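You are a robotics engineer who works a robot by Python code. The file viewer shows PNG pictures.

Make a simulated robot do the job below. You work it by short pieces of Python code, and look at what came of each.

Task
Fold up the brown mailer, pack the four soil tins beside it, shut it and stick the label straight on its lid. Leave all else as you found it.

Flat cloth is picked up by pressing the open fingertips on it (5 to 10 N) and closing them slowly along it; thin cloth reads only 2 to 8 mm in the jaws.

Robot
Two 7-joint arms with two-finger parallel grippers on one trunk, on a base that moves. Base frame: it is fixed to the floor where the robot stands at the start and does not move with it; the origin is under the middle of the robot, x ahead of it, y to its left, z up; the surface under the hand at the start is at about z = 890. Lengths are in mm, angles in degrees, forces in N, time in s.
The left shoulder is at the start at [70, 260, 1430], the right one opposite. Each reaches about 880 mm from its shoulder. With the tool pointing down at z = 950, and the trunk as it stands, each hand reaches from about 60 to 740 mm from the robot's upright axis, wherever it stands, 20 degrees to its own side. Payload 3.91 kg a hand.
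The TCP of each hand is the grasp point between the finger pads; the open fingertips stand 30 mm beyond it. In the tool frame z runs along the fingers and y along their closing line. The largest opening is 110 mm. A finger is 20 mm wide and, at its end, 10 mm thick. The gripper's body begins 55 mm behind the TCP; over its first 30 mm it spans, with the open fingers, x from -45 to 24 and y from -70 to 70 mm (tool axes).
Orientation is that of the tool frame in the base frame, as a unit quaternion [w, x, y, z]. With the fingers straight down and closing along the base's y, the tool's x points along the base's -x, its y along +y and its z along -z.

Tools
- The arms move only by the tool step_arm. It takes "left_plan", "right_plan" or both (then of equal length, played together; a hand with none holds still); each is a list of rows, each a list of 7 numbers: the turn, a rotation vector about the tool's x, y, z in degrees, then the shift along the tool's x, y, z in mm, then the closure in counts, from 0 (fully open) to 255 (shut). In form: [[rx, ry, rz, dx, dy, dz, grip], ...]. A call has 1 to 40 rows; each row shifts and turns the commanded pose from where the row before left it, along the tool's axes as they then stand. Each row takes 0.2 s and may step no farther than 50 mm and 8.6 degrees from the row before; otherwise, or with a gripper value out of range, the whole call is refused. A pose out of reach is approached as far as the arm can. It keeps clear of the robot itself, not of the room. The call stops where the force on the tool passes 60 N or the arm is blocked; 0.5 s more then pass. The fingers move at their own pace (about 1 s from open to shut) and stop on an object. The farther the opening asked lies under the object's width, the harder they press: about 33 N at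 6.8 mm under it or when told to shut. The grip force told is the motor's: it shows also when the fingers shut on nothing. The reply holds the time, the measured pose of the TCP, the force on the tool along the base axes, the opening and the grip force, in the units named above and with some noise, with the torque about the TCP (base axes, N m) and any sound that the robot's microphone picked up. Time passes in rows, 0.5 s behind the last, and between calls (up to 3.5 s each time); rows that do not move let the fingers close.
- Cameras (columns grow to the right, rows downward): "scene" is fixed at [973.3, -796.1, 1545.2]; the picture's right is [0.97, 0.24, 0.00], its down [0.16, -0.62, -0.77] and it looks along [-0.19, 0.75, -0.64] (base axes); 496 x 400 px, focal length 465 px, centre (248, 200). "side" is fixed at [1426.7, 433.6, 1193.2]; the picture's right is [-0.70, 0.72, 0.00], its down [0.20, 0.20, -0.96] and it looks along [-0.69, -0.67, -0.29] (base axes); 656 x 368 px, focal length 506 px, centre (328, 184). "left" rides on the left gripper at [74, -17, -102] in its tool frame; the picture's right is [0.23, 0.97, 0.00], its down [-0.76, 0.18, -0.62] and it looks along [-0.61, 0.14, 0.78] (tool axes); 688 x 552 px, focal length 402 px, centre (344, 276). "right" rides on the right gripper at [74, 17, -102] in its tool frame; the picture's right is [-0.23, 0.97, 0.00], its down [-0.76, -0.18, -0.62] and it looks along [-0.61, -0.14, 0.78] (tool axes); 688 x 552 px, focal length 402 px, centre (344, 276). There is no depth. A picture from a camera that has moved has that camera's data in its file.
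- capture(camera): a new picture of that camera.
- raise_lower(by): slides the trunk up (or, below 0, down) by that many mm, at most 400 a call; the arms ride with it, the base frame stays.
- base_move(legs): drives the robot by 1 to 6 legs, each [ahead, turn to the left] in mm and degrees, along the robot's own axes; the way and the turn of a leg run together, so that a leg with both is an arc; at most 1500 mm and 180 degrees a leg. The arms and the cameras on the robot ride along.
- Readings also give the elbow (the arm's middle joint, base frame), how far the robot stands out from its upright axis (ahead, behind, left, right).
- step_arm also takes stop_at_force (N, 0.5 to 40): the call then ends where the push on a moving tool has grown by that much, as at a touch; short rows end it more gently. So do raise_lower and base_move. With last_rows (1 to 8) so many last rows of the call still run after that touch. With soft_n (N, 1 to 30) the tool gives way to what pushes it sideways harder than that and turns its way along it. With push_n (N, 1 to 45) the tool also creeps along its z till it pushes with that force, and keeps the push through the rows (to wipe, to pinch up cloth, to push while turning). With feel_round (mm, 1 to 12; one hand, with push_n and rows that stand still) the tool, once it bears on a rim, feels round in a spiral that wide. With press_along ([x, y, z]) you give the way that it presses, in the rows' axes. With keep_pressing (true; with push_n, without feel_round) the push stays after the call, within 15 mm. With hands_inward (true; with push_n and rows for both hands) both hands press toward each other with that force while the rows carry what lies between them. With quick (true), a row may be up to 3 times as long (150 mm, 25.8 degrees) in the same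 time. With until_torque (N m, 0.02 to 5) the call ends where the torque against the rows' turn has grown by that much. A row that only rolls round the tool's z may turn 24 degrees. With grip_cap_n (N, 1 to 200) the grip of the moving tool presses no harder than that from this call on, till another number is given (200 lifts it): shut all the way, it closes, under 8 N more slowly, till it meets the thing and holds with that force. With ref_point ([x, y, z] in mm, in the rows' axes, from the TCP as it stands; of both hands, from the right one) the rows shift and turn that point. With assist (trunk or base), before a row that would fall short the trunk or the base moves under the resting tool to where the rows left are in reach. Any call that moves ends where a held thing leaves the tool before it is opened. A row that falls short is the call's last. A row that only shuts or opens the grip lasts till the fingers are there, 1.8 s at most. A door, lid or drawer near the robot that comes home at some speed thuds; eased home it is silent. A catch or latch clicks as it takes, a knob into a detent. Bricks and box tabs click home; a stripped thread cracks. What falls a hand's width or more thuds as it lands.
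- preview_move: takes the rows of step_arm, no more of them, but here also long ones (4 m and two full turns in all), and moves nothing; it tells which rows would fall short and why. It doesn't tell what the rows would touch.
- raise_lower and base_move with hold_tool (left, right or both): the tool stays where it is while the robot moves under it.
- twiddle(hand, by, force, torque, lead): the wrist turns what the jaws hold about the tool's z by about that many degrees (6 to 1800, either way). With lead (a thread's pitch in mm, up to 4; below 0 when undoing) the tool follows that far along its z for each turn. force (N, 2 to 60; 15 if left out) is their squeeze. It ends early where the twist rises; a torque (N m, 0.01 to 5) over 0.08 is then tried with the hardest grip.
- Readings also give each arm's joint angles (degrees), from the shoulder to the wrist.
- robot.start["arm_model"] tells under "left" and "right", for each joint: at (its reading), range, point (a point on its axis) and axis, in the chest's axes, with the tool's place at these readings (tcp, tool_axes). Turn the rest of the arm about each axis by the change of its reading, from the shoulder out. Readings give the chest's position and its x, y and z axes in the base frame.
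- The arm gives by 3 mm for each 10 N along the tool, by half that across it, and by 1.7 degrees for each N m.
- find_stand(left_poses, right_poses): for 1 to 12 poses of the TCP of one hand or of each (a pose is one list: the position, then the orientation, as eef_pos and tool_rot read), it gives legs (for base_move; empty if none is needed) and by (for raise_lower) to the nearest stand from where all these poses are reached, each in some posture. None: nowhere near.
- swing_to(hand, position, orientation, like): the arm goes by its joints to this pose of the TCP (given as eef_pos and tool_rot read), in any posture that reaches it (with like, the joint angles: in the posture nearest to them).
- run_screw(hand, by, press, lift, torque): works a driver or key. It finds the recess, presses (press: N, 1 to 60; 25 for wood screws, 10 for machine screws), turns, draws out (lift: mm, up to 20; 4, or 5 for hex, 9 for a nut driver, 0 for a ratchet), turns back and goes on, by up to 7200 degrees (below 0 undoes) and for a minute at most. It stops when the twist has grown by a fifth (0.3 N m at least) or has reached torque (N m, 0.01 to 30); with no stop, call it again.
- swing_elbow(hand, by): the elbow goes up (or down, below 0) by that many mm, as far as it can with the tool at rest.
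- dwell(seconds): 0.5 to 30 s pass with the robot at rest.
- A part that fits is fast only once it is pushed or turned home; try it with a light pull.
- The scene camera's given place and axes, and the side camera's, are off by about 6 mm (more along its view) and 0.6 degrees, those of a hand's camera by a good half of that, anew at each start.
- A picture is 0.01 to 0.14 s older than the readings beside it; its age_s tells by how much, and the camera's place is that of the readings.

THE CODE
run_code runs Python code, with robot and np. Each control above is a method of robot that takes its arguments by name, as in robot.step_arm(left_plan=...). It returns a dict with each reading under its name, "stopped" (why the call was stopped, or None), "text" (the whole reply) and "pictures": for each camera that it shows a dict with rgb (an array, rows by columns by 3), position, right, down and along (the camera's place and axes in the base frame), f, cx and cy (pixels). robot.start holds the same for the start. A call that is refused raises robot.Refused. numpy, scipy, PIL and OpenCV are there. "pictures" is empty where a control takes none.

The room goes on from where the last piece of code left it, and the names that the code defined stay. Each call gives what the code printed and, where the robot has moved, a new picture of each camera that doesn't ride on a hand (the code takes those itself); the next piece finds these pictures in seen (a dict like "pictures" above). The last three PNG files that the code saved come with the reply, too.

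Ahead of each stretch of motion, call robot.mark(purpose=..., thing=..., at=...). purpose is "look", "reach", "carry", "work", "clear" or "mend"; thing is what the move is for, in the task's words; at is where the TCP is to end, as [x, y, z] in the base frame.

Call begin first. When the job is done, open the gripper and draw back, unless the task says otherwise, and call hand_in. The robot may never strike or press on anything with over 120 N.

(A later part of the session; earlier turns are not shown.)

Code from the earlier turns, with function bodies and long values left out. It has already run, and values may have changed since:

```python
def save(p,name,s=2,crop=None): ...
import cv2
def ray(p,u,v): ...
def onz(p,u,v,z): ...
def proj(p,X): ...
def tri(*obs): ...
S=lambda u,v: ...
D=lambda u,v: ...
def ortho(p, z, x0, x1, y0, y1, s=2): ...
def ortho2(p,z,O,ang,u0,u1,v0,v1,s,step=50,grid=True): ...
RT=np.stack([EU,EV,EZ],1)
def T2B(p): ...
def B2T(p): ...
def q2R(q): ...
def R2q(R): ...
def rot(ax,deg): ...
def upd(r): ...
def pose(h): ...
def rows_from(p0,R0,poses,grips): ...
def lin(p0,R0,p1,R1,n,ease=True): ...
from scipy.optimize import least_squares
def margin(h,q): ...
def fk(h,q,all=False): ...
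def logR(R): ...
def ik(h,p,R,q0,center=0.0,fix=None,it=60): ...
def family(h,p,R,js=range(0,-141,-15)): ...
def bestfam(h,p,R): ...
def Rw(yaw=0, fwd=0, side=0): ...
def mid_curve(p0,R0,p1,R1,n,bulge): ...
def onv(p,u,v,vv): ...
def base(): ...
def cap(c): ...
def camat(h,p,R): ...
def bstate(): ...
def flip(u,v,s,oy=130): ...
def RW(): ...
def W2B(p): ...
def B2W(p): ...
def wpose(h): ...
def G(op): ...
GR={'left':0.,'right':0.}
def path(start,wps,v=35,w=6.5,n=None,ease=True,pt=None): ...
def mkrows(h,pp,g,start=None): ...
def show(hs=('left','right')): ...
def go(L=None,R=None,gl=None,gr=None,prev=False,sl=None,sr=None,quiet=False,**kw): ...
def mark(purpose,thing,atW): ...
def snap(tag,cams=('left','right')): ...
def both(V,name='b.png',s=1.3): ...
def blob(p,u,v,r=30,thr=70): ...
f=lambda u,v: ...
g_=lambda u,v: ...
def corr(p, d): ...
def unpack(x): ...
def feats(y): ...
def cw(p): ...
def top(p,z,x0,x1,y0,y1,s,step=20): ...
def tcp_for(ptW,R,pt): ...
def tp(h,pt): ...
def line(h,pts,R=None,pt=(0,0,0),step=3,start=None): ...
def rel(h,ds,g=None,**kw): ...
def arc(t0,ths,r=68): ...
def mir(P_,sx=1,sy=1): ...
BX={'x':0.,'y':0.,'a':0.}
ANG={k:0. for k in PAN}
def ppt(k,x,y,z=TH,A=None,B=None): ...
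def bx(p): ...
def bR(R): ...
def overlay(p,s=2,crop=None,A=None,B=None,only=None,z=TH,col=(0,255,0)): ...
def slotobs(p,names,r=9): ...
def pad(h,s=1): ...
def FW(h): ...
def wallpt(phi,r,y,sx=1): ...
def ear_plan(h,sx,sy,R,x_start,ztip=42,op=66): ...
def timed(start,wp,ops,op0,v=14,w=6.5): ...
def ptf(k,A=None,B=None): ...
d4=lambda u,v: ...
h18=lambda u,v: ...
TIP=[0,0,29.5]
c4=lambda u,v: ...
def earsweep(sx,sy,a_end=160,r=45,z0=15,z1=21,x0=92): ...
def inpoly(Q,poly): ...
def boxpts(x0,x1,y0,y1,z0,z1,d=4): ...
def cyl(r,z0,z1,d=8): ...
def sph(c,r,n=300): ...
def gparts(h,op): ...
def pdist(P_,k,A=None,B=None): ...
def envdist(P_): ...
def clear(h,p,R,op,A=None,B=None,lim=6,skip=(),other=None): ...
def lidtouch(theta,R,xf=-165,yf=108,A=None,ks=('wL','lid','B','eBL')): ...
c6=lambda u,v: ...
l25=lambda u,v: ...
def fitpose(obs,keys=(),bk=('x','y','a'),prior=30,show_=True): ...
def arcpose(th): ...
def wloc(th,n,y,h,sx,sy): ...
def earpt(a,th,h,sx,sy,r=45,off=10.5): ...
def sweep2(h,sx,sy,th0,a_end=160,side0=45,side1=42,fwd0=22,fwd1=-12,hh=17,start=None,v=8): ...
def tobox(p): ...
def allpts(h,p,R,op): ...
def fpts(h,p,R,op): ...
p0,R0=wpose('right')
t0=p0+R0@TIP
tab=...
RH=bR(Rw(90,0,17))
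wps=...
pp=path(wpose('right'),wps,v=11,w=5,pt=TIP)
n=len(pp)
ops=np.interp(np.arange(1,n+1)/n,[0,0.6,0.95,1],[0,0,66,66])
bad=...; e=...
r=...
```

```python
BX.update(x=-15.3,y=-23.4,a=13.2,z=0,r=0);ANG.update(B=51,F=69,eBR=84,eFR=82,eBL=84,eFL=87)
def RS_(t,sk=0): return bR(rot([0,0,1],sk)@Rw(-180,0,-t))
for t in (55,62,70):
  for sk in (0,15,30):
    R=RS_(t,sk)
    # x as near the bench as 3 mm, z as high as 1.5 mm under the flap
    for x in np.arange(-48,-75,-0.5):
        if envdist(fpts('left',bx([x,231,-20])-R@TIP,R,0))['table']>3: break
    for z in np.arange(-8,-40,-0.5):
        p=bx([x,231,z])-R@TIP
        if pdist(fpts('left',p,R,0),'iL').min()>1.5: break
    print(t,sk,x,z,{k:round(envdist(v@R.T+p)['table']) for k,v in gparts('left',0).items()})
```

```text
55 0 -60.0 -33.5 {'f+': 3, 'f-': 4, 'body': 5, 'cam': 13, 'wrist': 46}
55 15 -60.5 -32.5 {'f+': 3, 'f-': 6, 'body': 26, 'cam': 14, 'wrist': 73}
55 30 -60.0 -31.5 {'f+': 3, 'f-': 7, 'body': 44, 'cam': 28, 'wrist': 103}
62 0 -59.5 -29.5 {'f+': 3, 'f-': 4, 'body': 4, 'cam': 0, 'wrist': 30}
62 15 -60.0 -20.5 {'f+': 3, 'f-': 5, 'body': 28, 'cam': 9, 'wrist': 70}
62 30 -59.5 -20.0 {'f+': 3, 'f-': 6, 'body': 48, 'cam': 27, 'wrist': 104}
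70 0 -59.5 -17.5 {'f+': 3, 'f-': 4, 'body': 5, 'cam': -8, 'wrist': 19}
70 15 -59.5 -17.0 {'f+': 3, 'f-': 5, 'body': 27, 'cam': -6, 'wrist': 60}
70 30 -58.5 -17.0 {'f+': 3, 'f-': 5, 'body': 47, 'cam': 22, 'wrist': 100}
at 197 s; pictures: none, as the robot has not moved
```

```python
p0,R0=wpose('left');sl=(p0+[0,0,-9],R0)
RK=RS_(61,20)
wps=[(bx([0,28,25]),R0),(bx([0,50,78]),bR(Rw(-102,0,-14))),(bx([-8,125,104]),bR(rot([0,0,1],4)@Rw(-135,0,-28))),(bx([-40,222,72]),bR(rot([0,0,1],14)@Rw(-168,0,-50))),(bx([-66,262,24]),RK)]
pp=path(sl,wps,v=26,w=7.5,pt=TIP)
n=len(pp);ops=np.interp(np.arange(1,n+1),[0,2,10,n],[74,74,0,0])
for (p,R),op in zip(pp,ops): print(tobox(p+R@TIP).round(0),round(op),clear('left',p,R,op,lim=10,other=('right',*wpose('right'),66)))
def flapA(h1,phi,s='L'): return dict(ANG,**{'o'+s:h1,'s'+s:phi/2,'i'+s:phi/2})
def flappt(h1,phi,x,r=50,s='L',z=0): return ppt('i'+s,x,(181.5+r)*(1 if s=='L' else -1),z,flapA(h1,phi,s))
test=[(bx([-60,231,-22])-RK@TIP,RK)]+[(flappt(h1,ph,x)-RS_(t,sk)@TIP,RS_(t,sk)) for h1,ph,x,t,sk in [(30,17,-50,61,15),(60,17,-30,58,8),(90,17,-8,50,0),(92,65,-5,14,0),(90,170,-5,0,0)]]
r=robot.preview_move(left_plan=mkrows('left',pp,255,sl));print(r['text'])
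r=robot.preview_move(left_plan=mkrows('left',pp+test,255,sl));print(r['text'])
```

```text
[ 2. 26.  8.] 74 [('f+', 'bot', 4.4), ('f-', 'bot', 4.5), ('hands', 20)]
[ 0. 28. 25.] 74 []
[-1. 33. 45.] 65 []
[-0. 42. 66.] 56 []
[-0. 52. 80.] 46 []
[-1. 66. 88.] 37 []
[-2. 82. 96.] 28 []
[ -4. 100. 101.] 18 []
[ -7. 119. 104.] 9 []
[-11. 139. 103.] 0 []
[-17. 161.  98.] 0 []
[-24. 183.  91.] 0 []
[-31. 203.  82.] 0 []
[-39. 220.  73.] 0 []
[-46. 234.  63.] 0 []
[-53. 245.  50.] 0 []
[-60. 255.  36.] 0 []
[-66. 262.  24.] 0 []
every row is in reach
every row is in reach
at 197 s; pictures: scene, side
```

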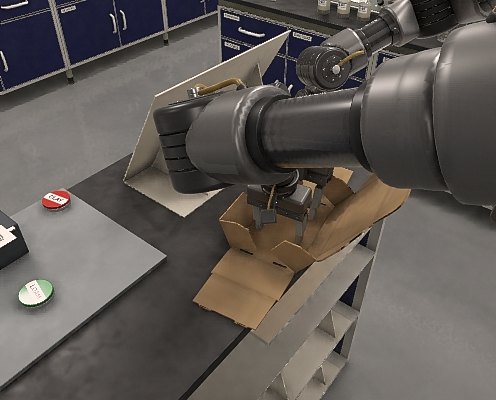

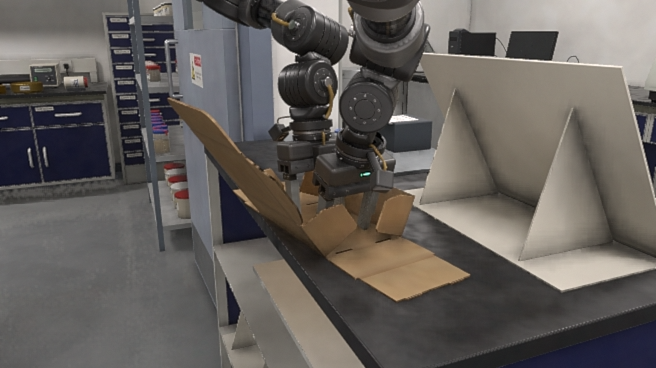

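```python
mark('reach','left side flap of the mailer',pp[-1][0])
r=go(pp,None,gl=[G(o) for o in ops],sl=sl)
V=snap('lf0',('left','scene'))
im=overlay(V['left'],s=1.5)
def drawW(im,p,pts,s=1.5,crop=(0,0),col=(255,0,0)):
    uv=(proj(cw(p),np.array(pts,float))-crop[:2])*s
    cv2.polylines(im,[np.round(uv*8).astype(np.int32)],False,col,1,cv2.LINE_AA,3);return im
def T2W(u,v,z=0): 
    b=RT@np.array([u,v,0.]);b[2]=891.3+z;return B2W(b)
drawW(im,V['left'],[T2W(931,v) for v in np.linspace(-40,300,20)])
save(im,'a.png',1);save(V['left'],'b.png',1.5)
```

```text
rows 18 t 201.1 stopped: None {'right_still pressing with': 22, "left joints allow a turn about the tool's z of": [120.0, -230.0], 'stops so far': '1, the hardest at 104 N'}
left tcp [-156.5  238.8   38.5] tip [-142.2  216.8   24. ] z [0.48, -0.73, -0.48] x [0.84, 0.55, -0.0] F [ 0.4 -0.  -1.1] op 0.1 26.0 q [29, 61, -100, 105, 18, 6, -51]
right tcp [ -0.8 -75.4  32.5] tip [ -2.7 -66.7   3.8] z [-0.07, 0.29, -0.96] x [0.21, -0.93, -0.29] F [-5.2 -3.3 21.1] op 66.2 0.1 q [65, 17, -101, 78, -55, -8, 45]
at 201 s; pictures: scene, side, a.png, b.png
```

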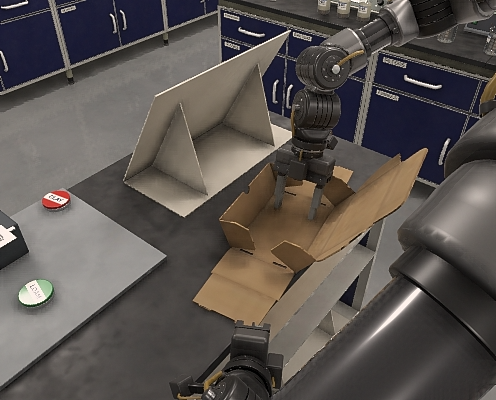

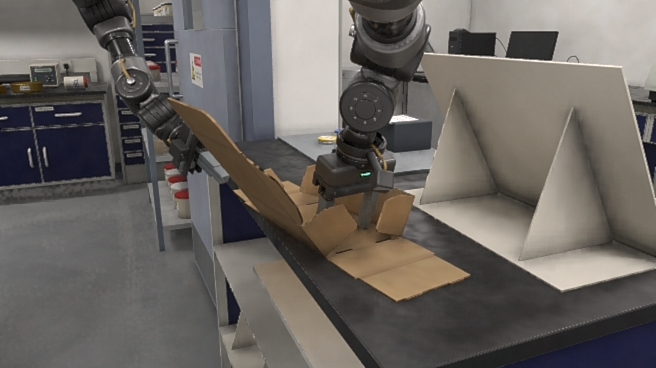

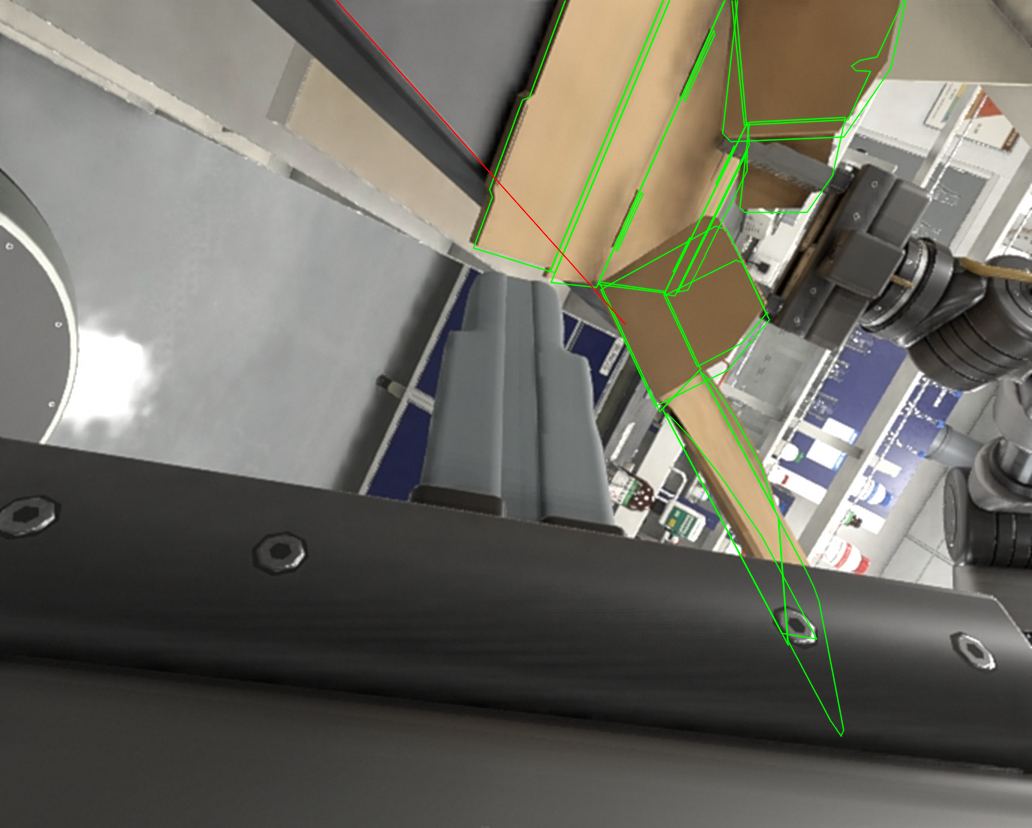

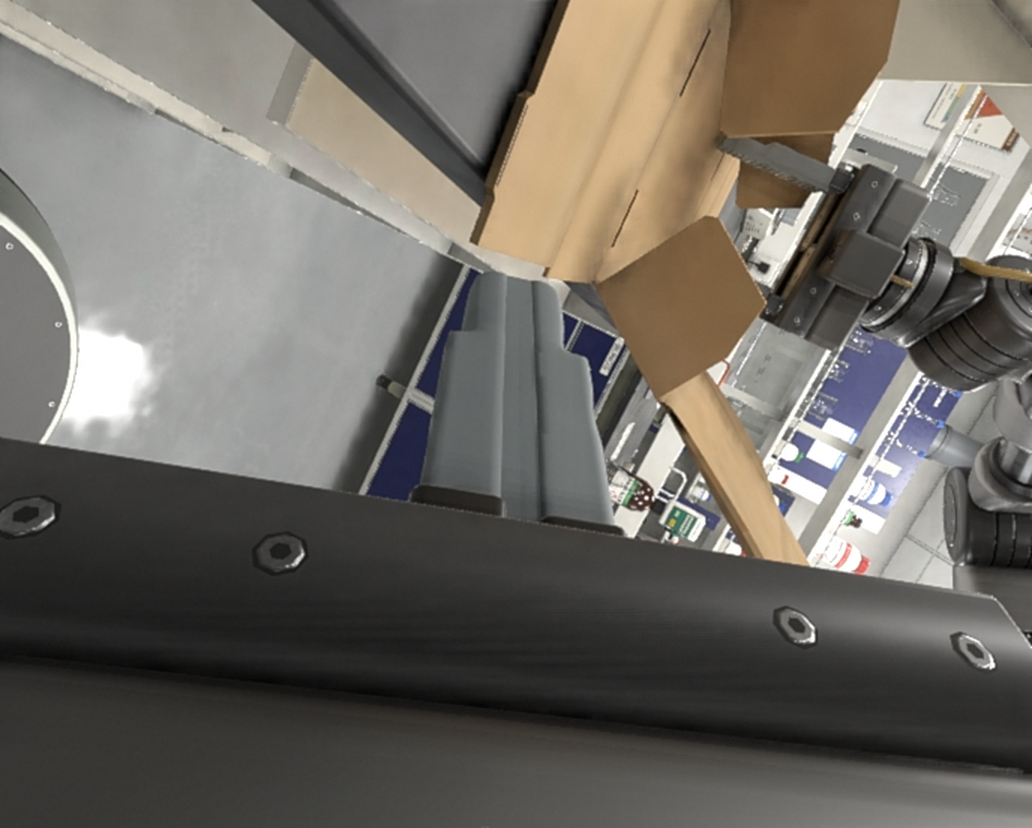

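```python
def Ept(op): return np.array([0,op/2+8.5,29.0])
E0=Ept(0)
p0,R0=wpose('left')
def tipE(q,R): return q-R@TIP+R@E0
RK=RS_(62,20)
wps=[(tipE(bx([-68,259,-2]),RK),RK),(tipE(bx([-65,247,-19]),RK),RK),(tipE(bx([-60.5,232,-22]),RK),RK),(tipE(bx([-60,231,-8]),RS_(62,16)),RS_(62,16))]
tab=[(7,8,-59,62,12),(14,14,-53,62,9),(25,17,-45,62,7),(40,17,-35,61,5),(55,17,-25,59,3),(70,17,-15,56,1),(82,17,-8,52,0),(90,18,-5,48,0)]
for h1,ph,x,t,sk in tab: wps.append((flappt(h1,ph,x),RS_(t,sk)))
pp=path((p0,R0),wps,v=9,w=5,pt=E0)
for i,(p,R) in enumerate(pp):
    e=tobox(p+R@E0);h1=max(0,np.degrees(np.arctan2(e[2]-1.35,e[1]-107.5))-7);A=flapA(h1,min(17,h1*1.2))
    if i<12 or i%3==0 or i==len(pp)-1: print(i,e.round(0),round(h1),clear('left',p,R,0,A,other=('right',*wpose('right'),66)),round(envdist(allpts('left',p,R,0))['table'],1))
print(len(pp));r=robot.preview_move(left_plan=mkrows('left',pp,255));print(r['text'])
```

```text
0 [-68. 260.  27.] 3 [] 25.0
1 [-67. 259.  22.] 1 [] 22.9
2 [-67. 258.  16.] 0 [] 21.1
3 [-67. 257.  11.] 0 [] 19.2
4 [-67. 255.   5.] 0 [] 17.2
5 [-66. 253.  -1.] 0 [] 15.2
6 [-65. 249.  -7.] 0 [] 13.4
7 [-64. 244. -11.] 0 [] 11.2
8 [-61. 236. -13.] 0 [('cam', 'table', 11.7)] 7.4
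9 [-59. 229. -14.] 0 [('f+', 'iL', 2.4), ('cam', 'table', 9.6)] 4.2
10 [-59. 228.  -9.] 0 [('f+', 'iL', -1.3)] 3.6
11 [-59. 228.   1.] 0 [('f+', 'iL', -1.3), ('f-', 'iL', -1.0)] 3.5
12 [-59. 228.   9.] 0 [('f+', 'iL', -1.3), ('f-', 'iL', -1.3)] 5.3
15 [-56. 227.  34.] 8 [('f+', 'iL', -1.3), ('f-', 'iL', -1.2)] 18.4
18 [-48. 217.  57.] 20 [('f+', 'iL', -1.3)] 37.5
21 [-40. 203.  78.] 32 [('f+', 'iL', -1.3)] 58.1
24 [-32. 186.  96.] 43 [('f+', 'iL', -1.3), ('f-', 'iL', 5.6)] 77.8
27 [-25. 166. 110.] 55 [('f+', 'iL', -1.3), ('f-', 'iL', 4.9)] 94.1
30 [-18. 145. 119.] 65 [('f+', 'iL', -1.3), ('f-', 'iL', 4.2)] 103.6
33 [-12. 125. 123.] 75 [('f+', 'iL', -1.3), ('f-', 'iL', 3.5)] 108.4
36 [ -7. 107. 124.] 83 [('f+', 'iL', -1.2), ('f-', 'iL', 2.9)] 110.3
39 [ -5.  92. 123.] 90 [('f+', 'iL', -1.2), ('f-', 'iL', 2.3)] 109.9
40
every row is in reach
at 201 s; pictures: scene, side
```

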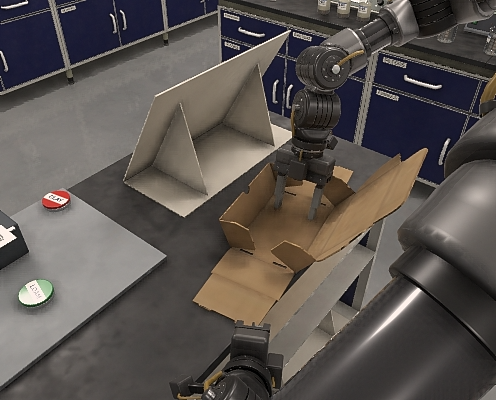

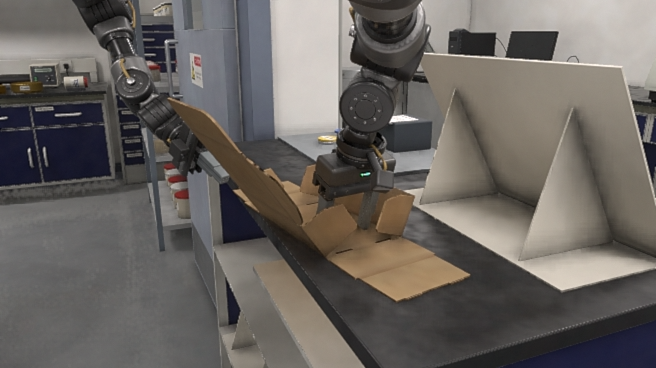

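```python
mark('work','left side wall of the mailer',pp[-1][0])
PP=pp
r=go(PP[:19],None,gl=255,stop_at_force=6)
V=snap('lf1',('left',))
save(overlay(V['left'],s=1.5,A=flapA(20,17)),'a.png',1)
```

```text
rows 19 t 207.3 stopped: None {'right_still pressing with': 22, "left joints allow a turn about the tool's z of": [130.0, -230.0], 'stops so far': '1, the hardest at 104 N'}
left tcp [-119.3  204.    61.3] tip [-109.8  179.3   47.2] z [0.32, -0.82, -0.47] x [0.93, 0.36, 0.0] F [-0.7  1.1 -0.3] op 0.1 25.4 q [40, 58, -101, 104, 5, 11, -50]
right tcp [ -0.5 -75.2  32.5] tip [ -2.4 -66.6   3.8] z [-0.06, 0.29, -0.96] x [0.21, -0.93, -0.29] F [-5.3 -3.5 20.6] op 66.2 0.0 q [65, 17, -100, 78, -55, -8, 46]
at 207 s; pictures: scene, side, a.png
```

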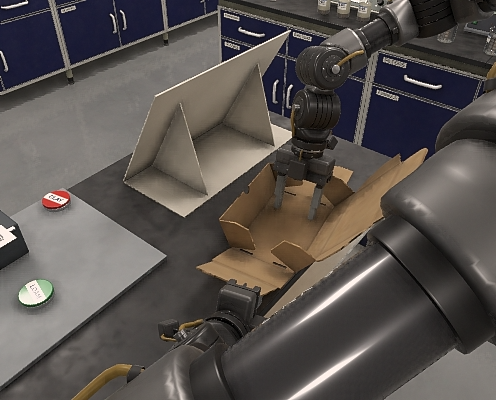

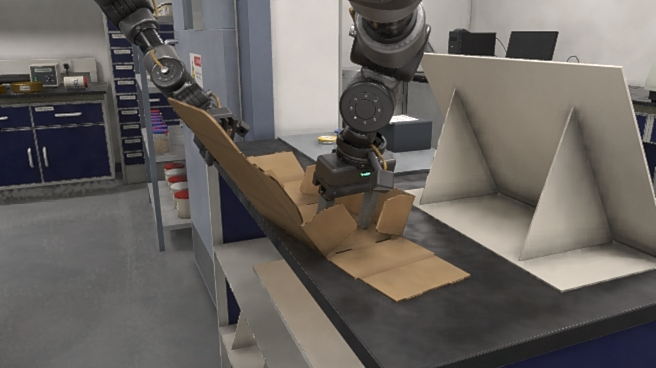

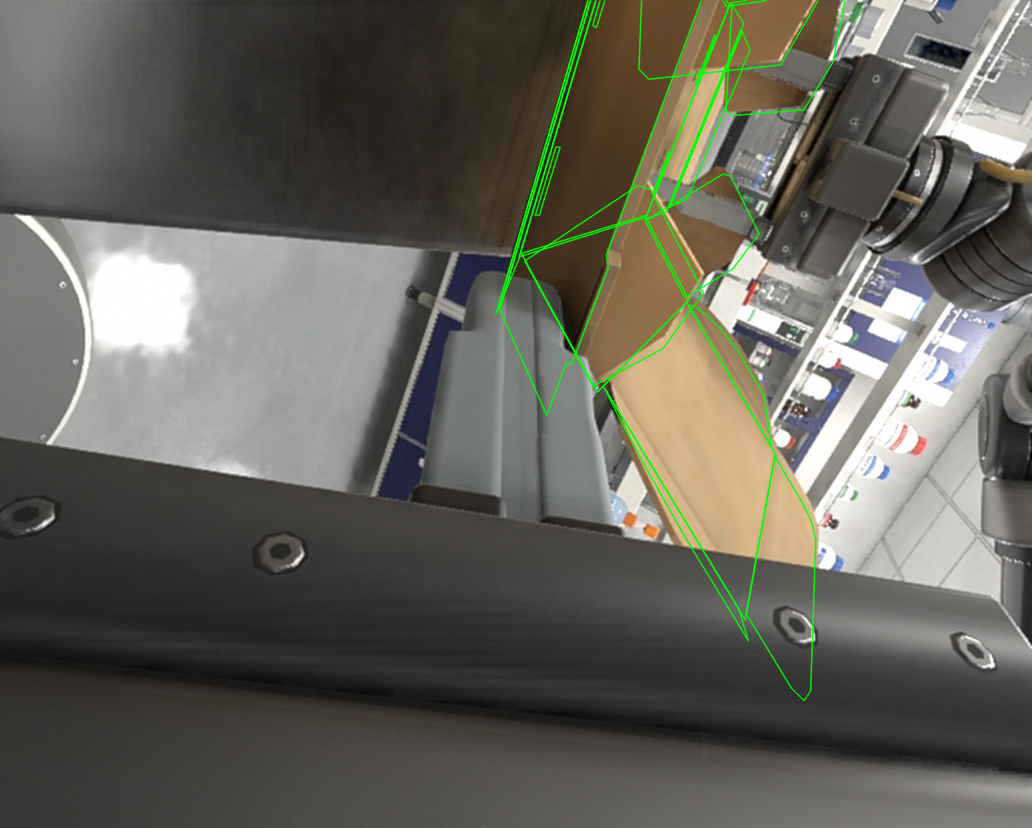

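```python
r=go(PP[19:],None,gl=255,sl=PP[18],stop_at_force=6)
V=snap('lf2',('left','scene'))
save(overlay(V['left'],s=1.5,A=flapA(90,18)),'a.png',1)
```

```text
rows 21 t 214.2 stopped: None {'right_still pressing with': 22, "left joints allow a turn about the tool's z of": [150.0, -210.0], 'stops so far': '1, the hardest at 104 N'}
left tcp [-45.5  92.4 135.4] tip [-40.5  70.7 115.3] z [0.17, -0.72, -0.67] x [0.97, 0.23, -0.0] F [ 0.   1.  -0.8] op 0.1 26.1 q [62, 42, -99, 109, -23, -8, -31]
right tcp [ -0.4 -75.3  32.5] tip [ -2.3 -66.6   3.8] z [-0.06, 0.29, -0.96] x [0.21, -0.93, -0.3] F [-3.5 -1.9 23.2] op 66.2 0.0 q [65, 17, -101, 78, -54, -8, 45]
at 214 s; pictures: scene, side, a.png
```

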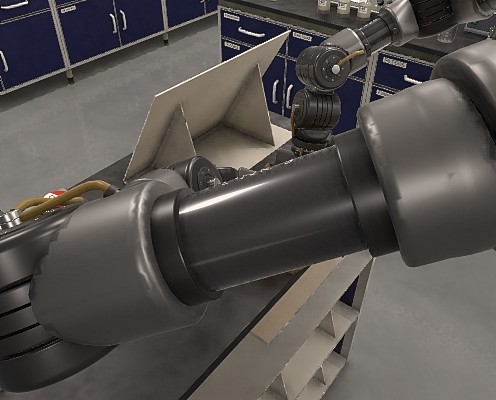

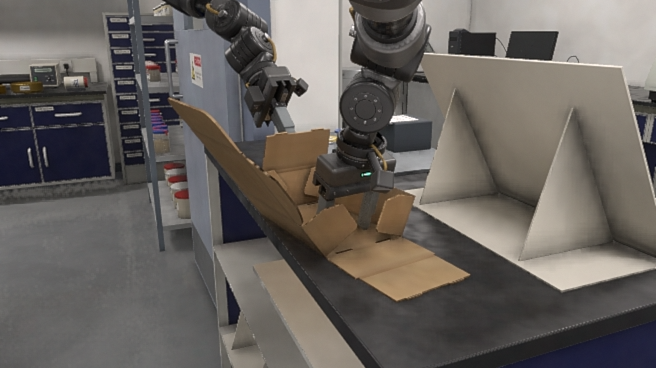

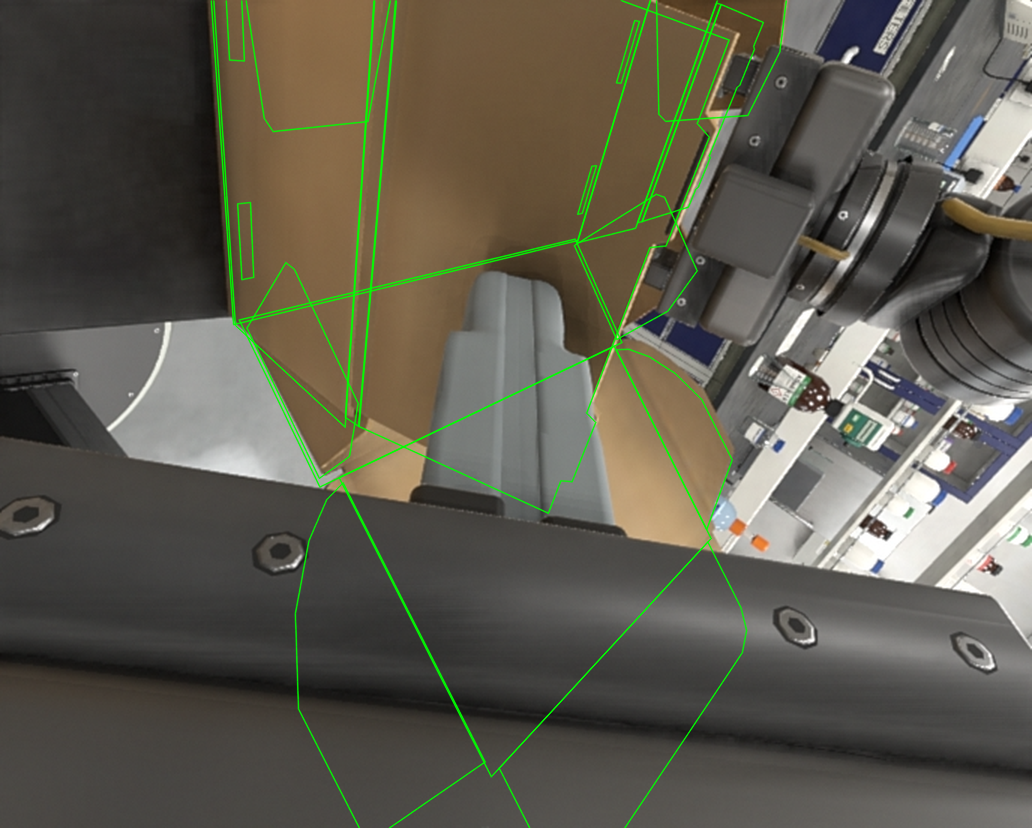

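```python
def rollrows(h,keys,n,s='L',x=-4,r=50):
    keys=np.array(keys,float);out=[];ops=[];As=[]
    for u in np.linspace(0,len(keys)-1,n+1)[1:]:
        h1,ph,t,op=[np.interp(u,np.arange(len(keys)),keys[:,j]) for j in range(4)]
        R=RS_(t);out.append((flappt(h1,ph,x,r,s)-R@Ept(op),R));ops.append(op);As.append(flapA(h1,ph,s))
    return out,ops,As
pp,ops,As=rollrows('left',[(90,18,48,0),(92,30,41,12),(92,42,32,26),(92,53,23,39),(92,63,15,51)],10)
for (p,R),op,A in zip(pp,ops,As): print(tobox(p+R@Ept(op)).round(0),round(op),clear('left',p,R,op,A,other=('right',*wpose('right'),66)))
r=robot.preview_move(left_plan=mkrows('left',pp,255,PP[-1]));print(r['text'])
if 'every row' in r['text']:
    mark('work','left inner wall of the mailer',pp[-1][0])
    r=go(pp,None,gl=[G(o) for o in ops],sl=PP[-1],stop_at_force=8);PP=pp
    V=snap('lf3',('left','side'))
    save(overlay(V['left'],s=1.5,A=flapA(92,63)),'a.png',1)
    save(overlay(V['side'],s=6,crop=(220,100,400,260),A=flapA(92,63),only=['oL','sL','iL','eFL','eBL','F']),'b.png',1)
```

```text
[ -4.  87. 122.] 5 [('f+', 'iL', -0.6), ('f-', 'iL', 4.3)]
[ -4.  81. 119.] 10 [('f+', 'iL', -0.6), ('f-', 'iL', 5.2)]
[ -4.  76. 117.] 15 [('f+', 'iL', -0.7)]
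[ -4.  72. 115.] 20 [('f+', 'iL', -0.6)]
[ -4.  69. 112.] 26 [('f+', 'iL', -0.6)]
[ -4.  66. 109.] 31 [('f+', 'iL', -0.6)]
[ -4.  63. 106.] 36 [('f+', 'iL', -0.6)]
[ -4.  61. 103.] 41 [('f+', 'iL', -0.6)]
[ -4.  59. 100.] 46 [('f+', 'iL', -0.6)]
[-4. 57. 97.] 51 [('f+', 'iL', -0.6)]
every row is in reach
rows 10 t 216.8 stopped: None {'right_still pressing with': 22, "left joints allow a turn about the tool's z of": [180.0, -180.0], 'stops so far': '1, the hardest at 104 N'}
left tcp [-38.   69.2 115.7] tip [-36.2  61.6  86.7] z [0.06, -0.25, -0.97] x [0.97, 0.23, 0.0] F [0.5 0.  3.2] op 50.8 0.8 q [76, 20, -105, 102, -58, -17, -2]
right tcp [ -0.4 -75.3  32.5] tip [ -2.3 -66.6   3.8] z [-0.06, 0.29, -0.96] x [0.21, -0.93, -0.3] F [-3.8 -2.2 23.6] op 66.2 0.0 q [65, 17, -101, 78, -54, -7, 45]
at 217 s; pictures: scene, side, a.png, b.png
```

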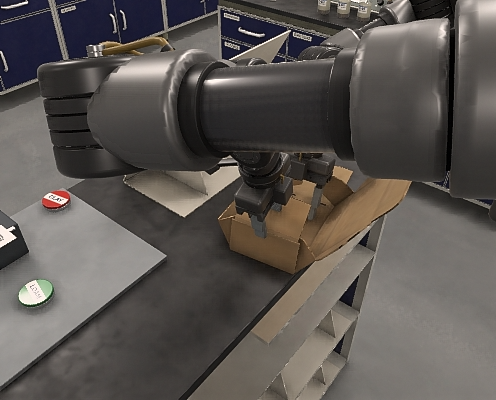

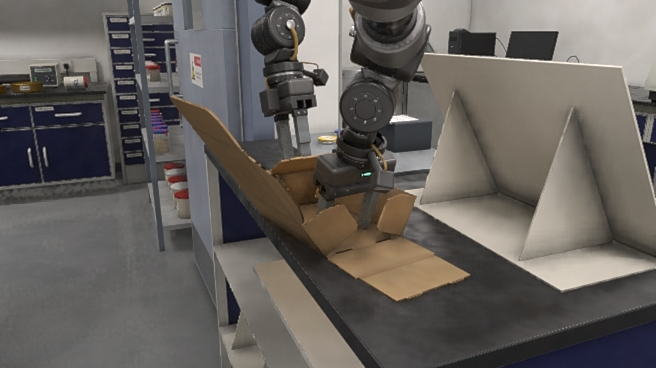

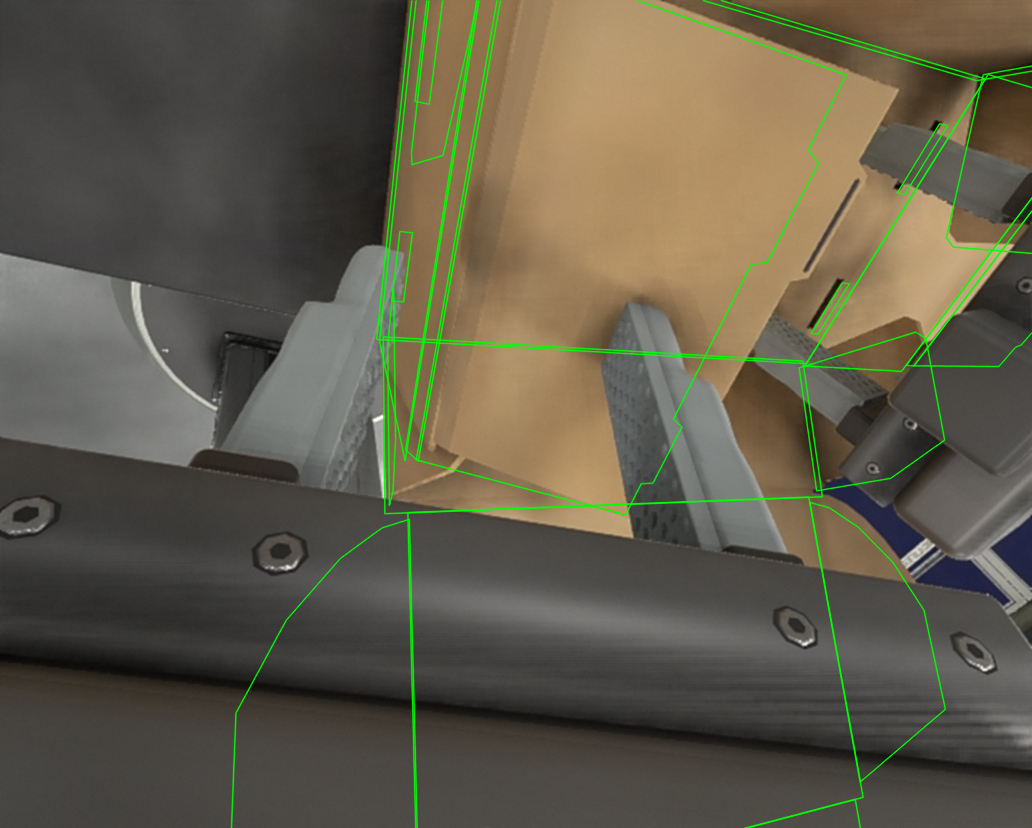

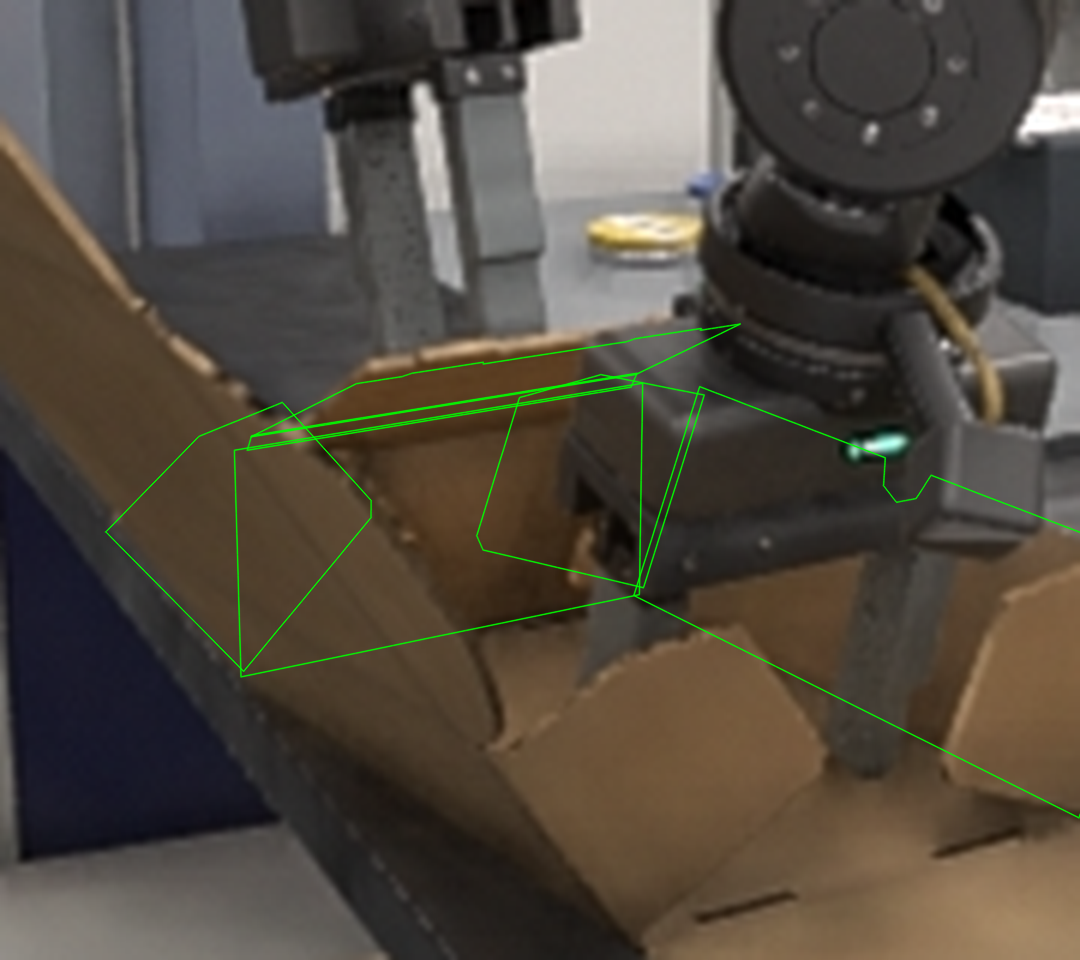

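```python
pl=V['left'];q=lambda u,v:np.array([u,v])/1.5
ANG.update(oL=98,sL=26,iL=26)
obs=[(pl,'iL',(60.5,247.5,0),q(898,90)),(pl,'iL',(45.5,250.5,0),q(865,180)),(pl,'iL',(24,250.5,0),q(808,278)),(pl,'iL',(22.5,247.5,0),q(790,281)),(pl,'oL',(-67.5,175.5,0),q(430,448)),(pl,'iL',(-63.5,181.5,0),q(462,456)),
(pl,'bot',(-21,-101.2),q(841,280)),(pl,'bot',(-48.5,-101.2),q(811,329)),(pl,'bot',(48.5,-101.2),q(937,121)),(pl,'bot',(-67.5,107.5,0),q(377,333))]
fitpose(obs,keys=('oL','sL','iL'),bk=('x','y','a'),prior=3)
save(overlay(pl,s=2.5,crop=(200,0,688,400),z=0,only=['oL','sL','iL','bot','slotFR','slotBR']),'a.png',1)
Rk,t=ptf('iL');print('finger edge in inner wall coords',Rk.T@(tp('left',Ept(51))-t))
```

```text
pose {'x': -15.6, 'y': -20.5, 'a': 13.5, 'oL': 103.7, 'sL': 48.9, 'iL': -5.9}
res [0.2 0.5 0.4 0.6 2.9 3.  0.5 1.3 1.1 4.1]
finger edge in inner wall coords [ -0.9 224.4  -2. ]
at 217 s; pictures: a.png
```

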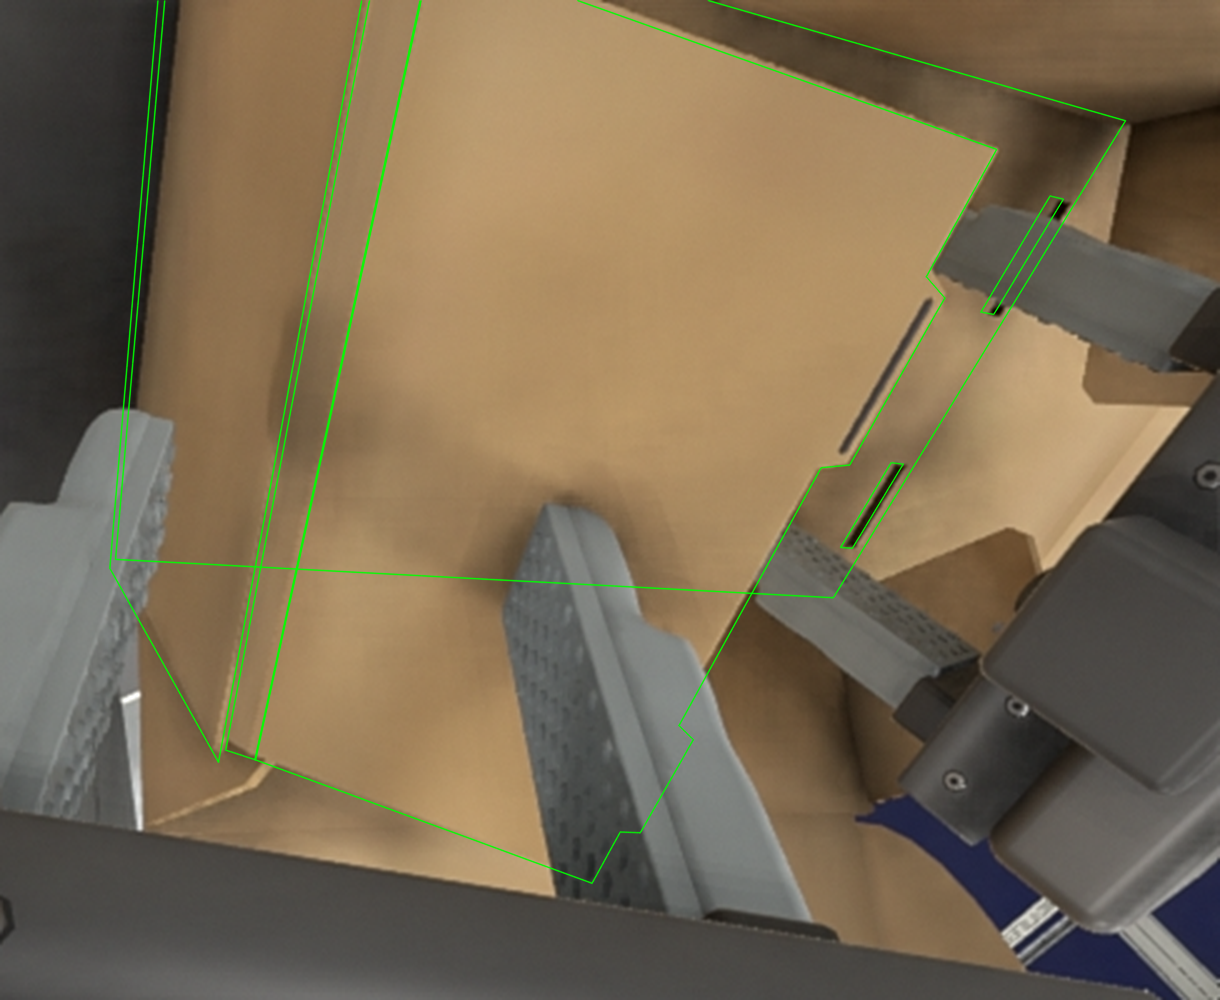

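```python
V.update(snap('lf3',('scene',)))
save(V['scene'],'b.png',8,crop=(205,185,335,290))
def fitflap(obs,s='L',bk=('x','y','a'),prior=3,extra=()):
    nb=len(bk);x0=[BX[k] for k in bk]+[ANG['o'+s],ANG['s'+s]+ANG['i'+s]]+[ANG[k] for k in extra]
    def un(x):
        B=dict(BX);B.update(zip(bk,x[:nb]));A=flapA(x[nb],x[nb+1],s);A.update(zip(extra,x[nb+2:]));return A,B
    def f(x):
        A,B=un(x);r=[]
        for p,k,xy,uv in obs:
            c=p.get('_cw') or p.setdefault('_cw',cw(p));X=ppt(k,*xy,A=A,B=B)
            r+=list((proj(c,X)-uv)*np.linalg.norm(X-c['position'])/c['f']/(1 if p['cam'] in('left','right') else 2))
        return r+[(x[i]-x0[i])/prior for i in range(nb)]+[(x[i]-x0[i])/40 for i in range(nb,len(x))]
    so=least_squares(f,x0,loss='soft_l1');A,B=un(so.x);ANG.update(A);BX.update(B)
    print(dict(zip(list(bk)+['h1','phi']+list(extra),so.x.round(1).tolist())),np.linalg.norm(so.fun[:2*len(obs)].reshape(-1,2),axis=1).round(1))
BX.update(x=-15.3,y=-23.4,a=13.2)
obs=obs[:6]+[(pl,'bot',(-67.5,107.5,0),q(379,333)),(V['side'],'iL',(-60.5,247.5,1.35),np.array([220+372/6,100+364/6]))]
fitflap(obs)
save(overlay(pl,s=2.5,crop=(200,0,688,400),z=0,only=['oL','sL','iL','bot','slotFR','slotBR']),'a.png',1)
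save(overlay(V['scene'],s=8,crop=(205,185,335,290),z=0,only=['oL','sL','iL','eFL','eBL','F','B']),'c.png',1)
Rk,t=ptf('iL');print('finger edge in inner wall coords',Rk.T@(tp('left',Ept(51))-t))
```

```text
{'x': -14.6, 'y': -24.1, 'a': 13.3, 'h1': 100.3, 'phi': 48.9} [0.6 0.8 0.5 0.7 3.1 4.9 2.  0.5]
finger edge in inner wall coords [ -1.2 224.5  -0.3]
at 217 s; pictures: b.png, a.png, c.png
```

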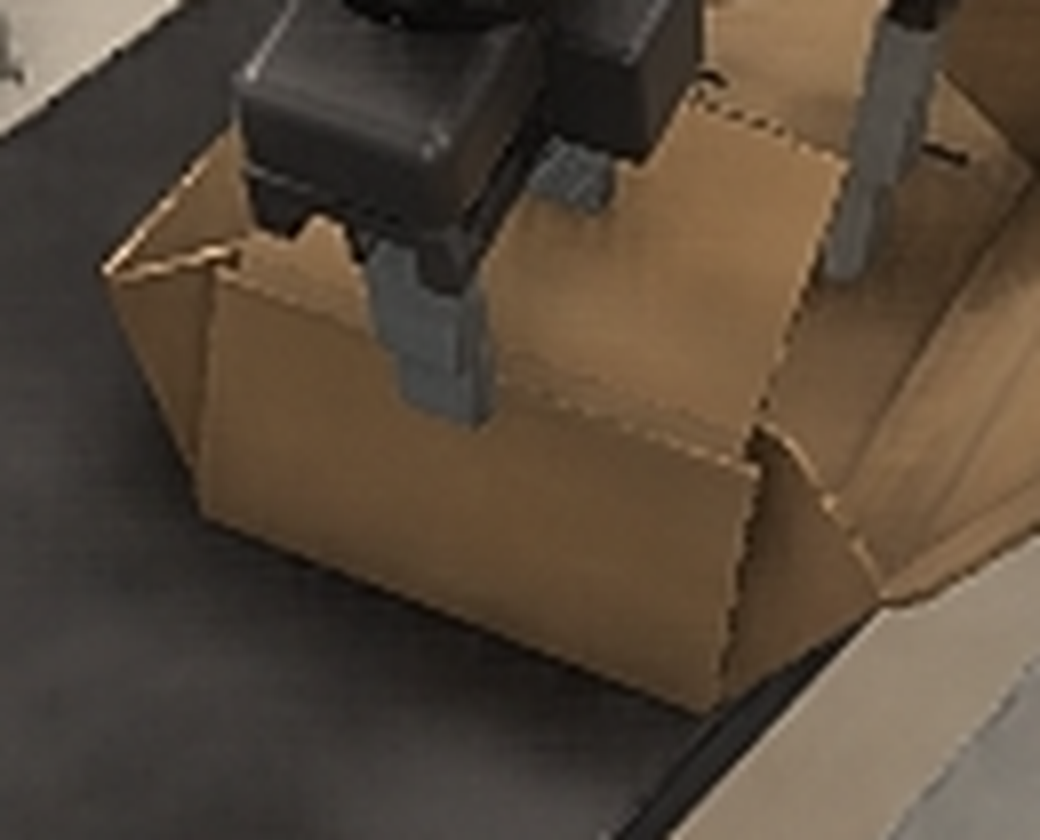

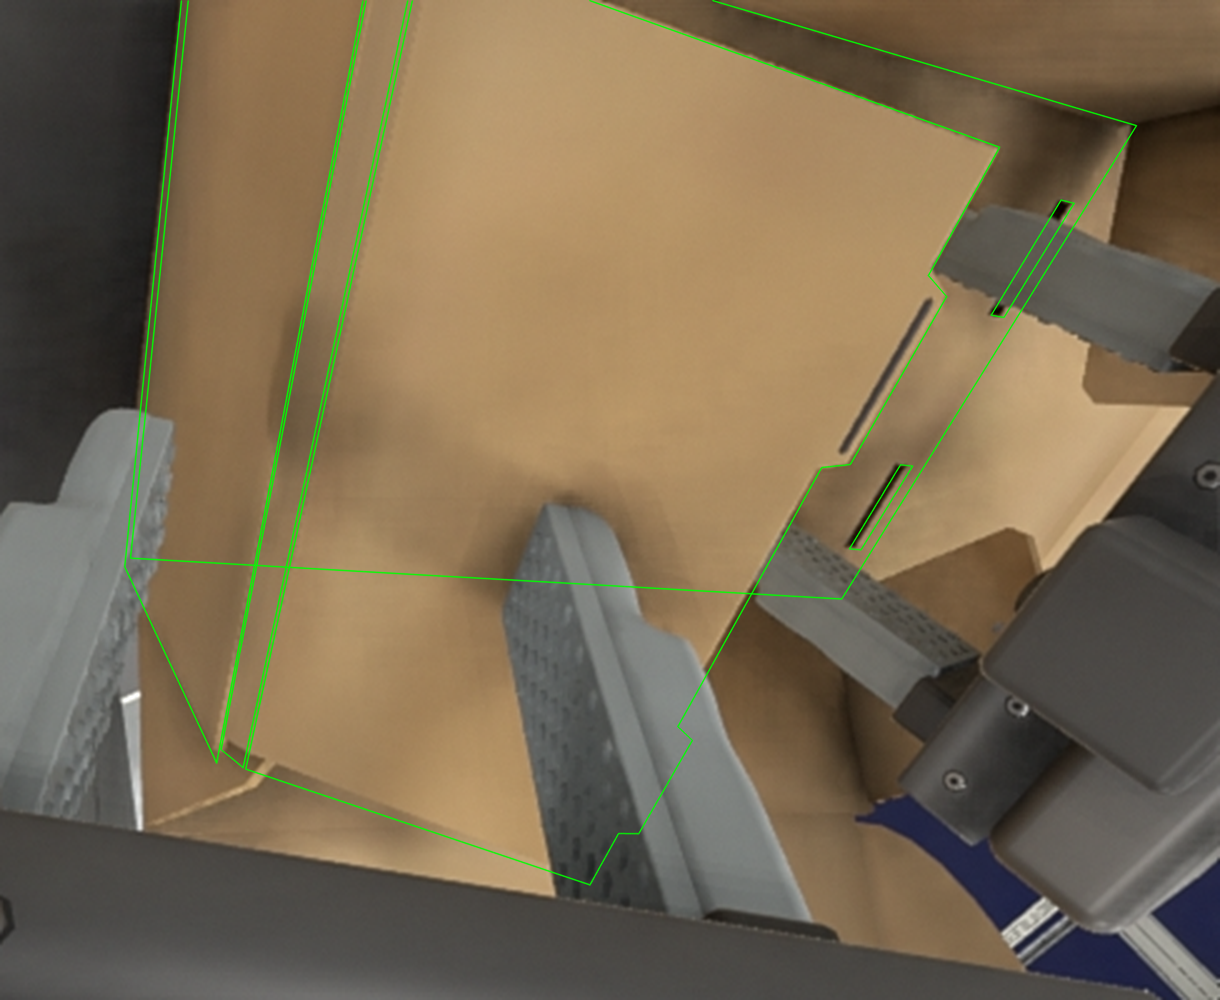

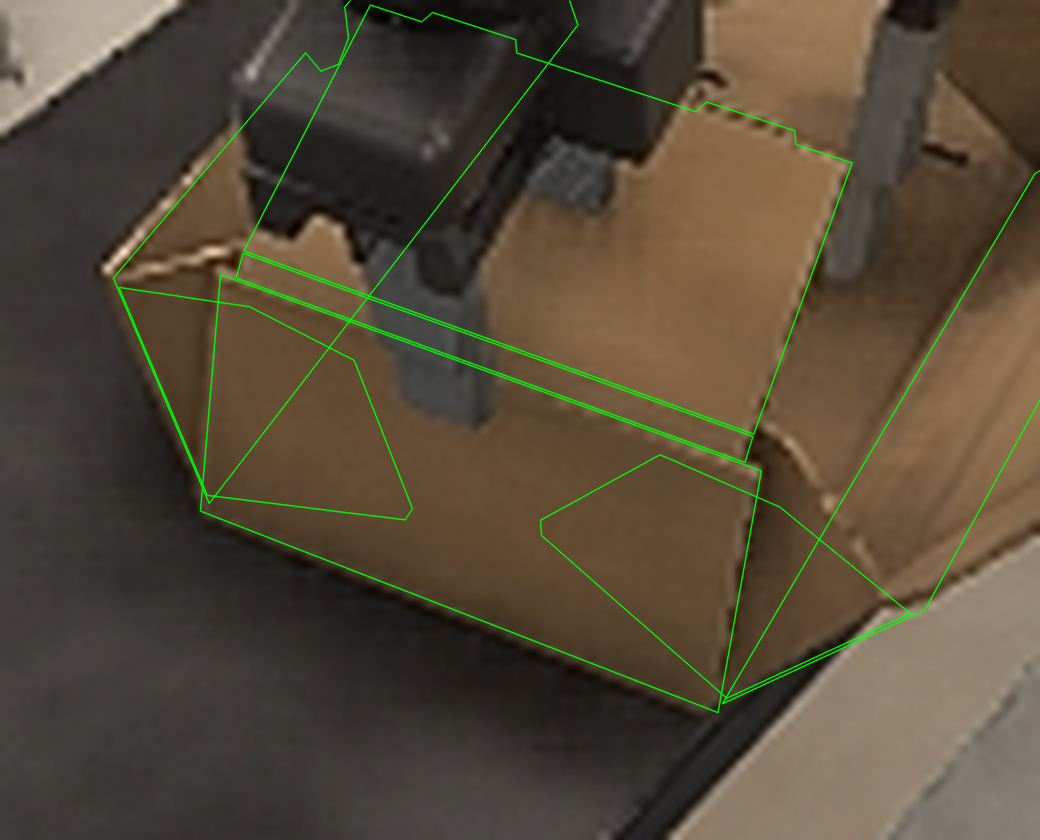

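```python
pp,ops,As=rollrows('left',[(100.3,49,15,51),(95,62,12,51),(86.5,76,9,51)],5,x=-1.2,r=43)
st=wpose('left');print(tobox(st[0]+st[1]@Ept(51)).round(1))
for (p,R),op,A in zip(pp,ops,As): print(tobox(p+R@Ept(op)).round(0),round(op))
mark('work','left side wall of the mailer',pp[-1][0])
r=go(pp,None,gl=GR['left'],sl=PP[-1],stop_at_force=8);PP=pp
V=snap('lf4',('left','side','scene'));ANG.update(As[-1])
save(overlay(V['left'],s=2.5,crop=(200,0,688,400),z=0,only=['oL','sL','iL','bot','slotFR','slotBR']),'a.png',1)
save(overlay(V['scene'],s=8,crop=(205,185,335,290),z=0,only=['oL','sL','iL','eFL','eBL','F','B']),'c.png',1)
```

```text
[-1.2 55.8 96.6]
[-1. 57. 95.] 51
[-1. 58. 93.] 51
[-1. 61. 91.] 51
[-1. 64. 90.] 51
[-1. 68. 88.] 51
rows 5 t 218.7 stopped: None {'right_still pressing with': 22, "left joints allow a turn about the tool's z of": [190.0, -170.0], 'stops so far': '1, the hardest at 104 N'}
left tcp [-38.1  77.  115.3] tip [-36.9  72.1  85.7] z [0.04, -0.16, -0.99] x [0.97, 0.22, 0.0] F [-0.1 -1.7  4.3] op 50.8 0.9 q [78, 17, -107, 100, -62, -16, 1]
right tcp [ -0.4 -75.3  32.5] tip [ -2.3 -66.6   3.8] z [-0.06, 0.29, -0.96] x [0.21, -0.93, -0.3] F [-3.2 -1.9 23.4] op 66.2 0.1 q [65, 17, -100, 78, -54, -7, 45]
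at 219 s; pictures: scene, side, a.png, c.png
```

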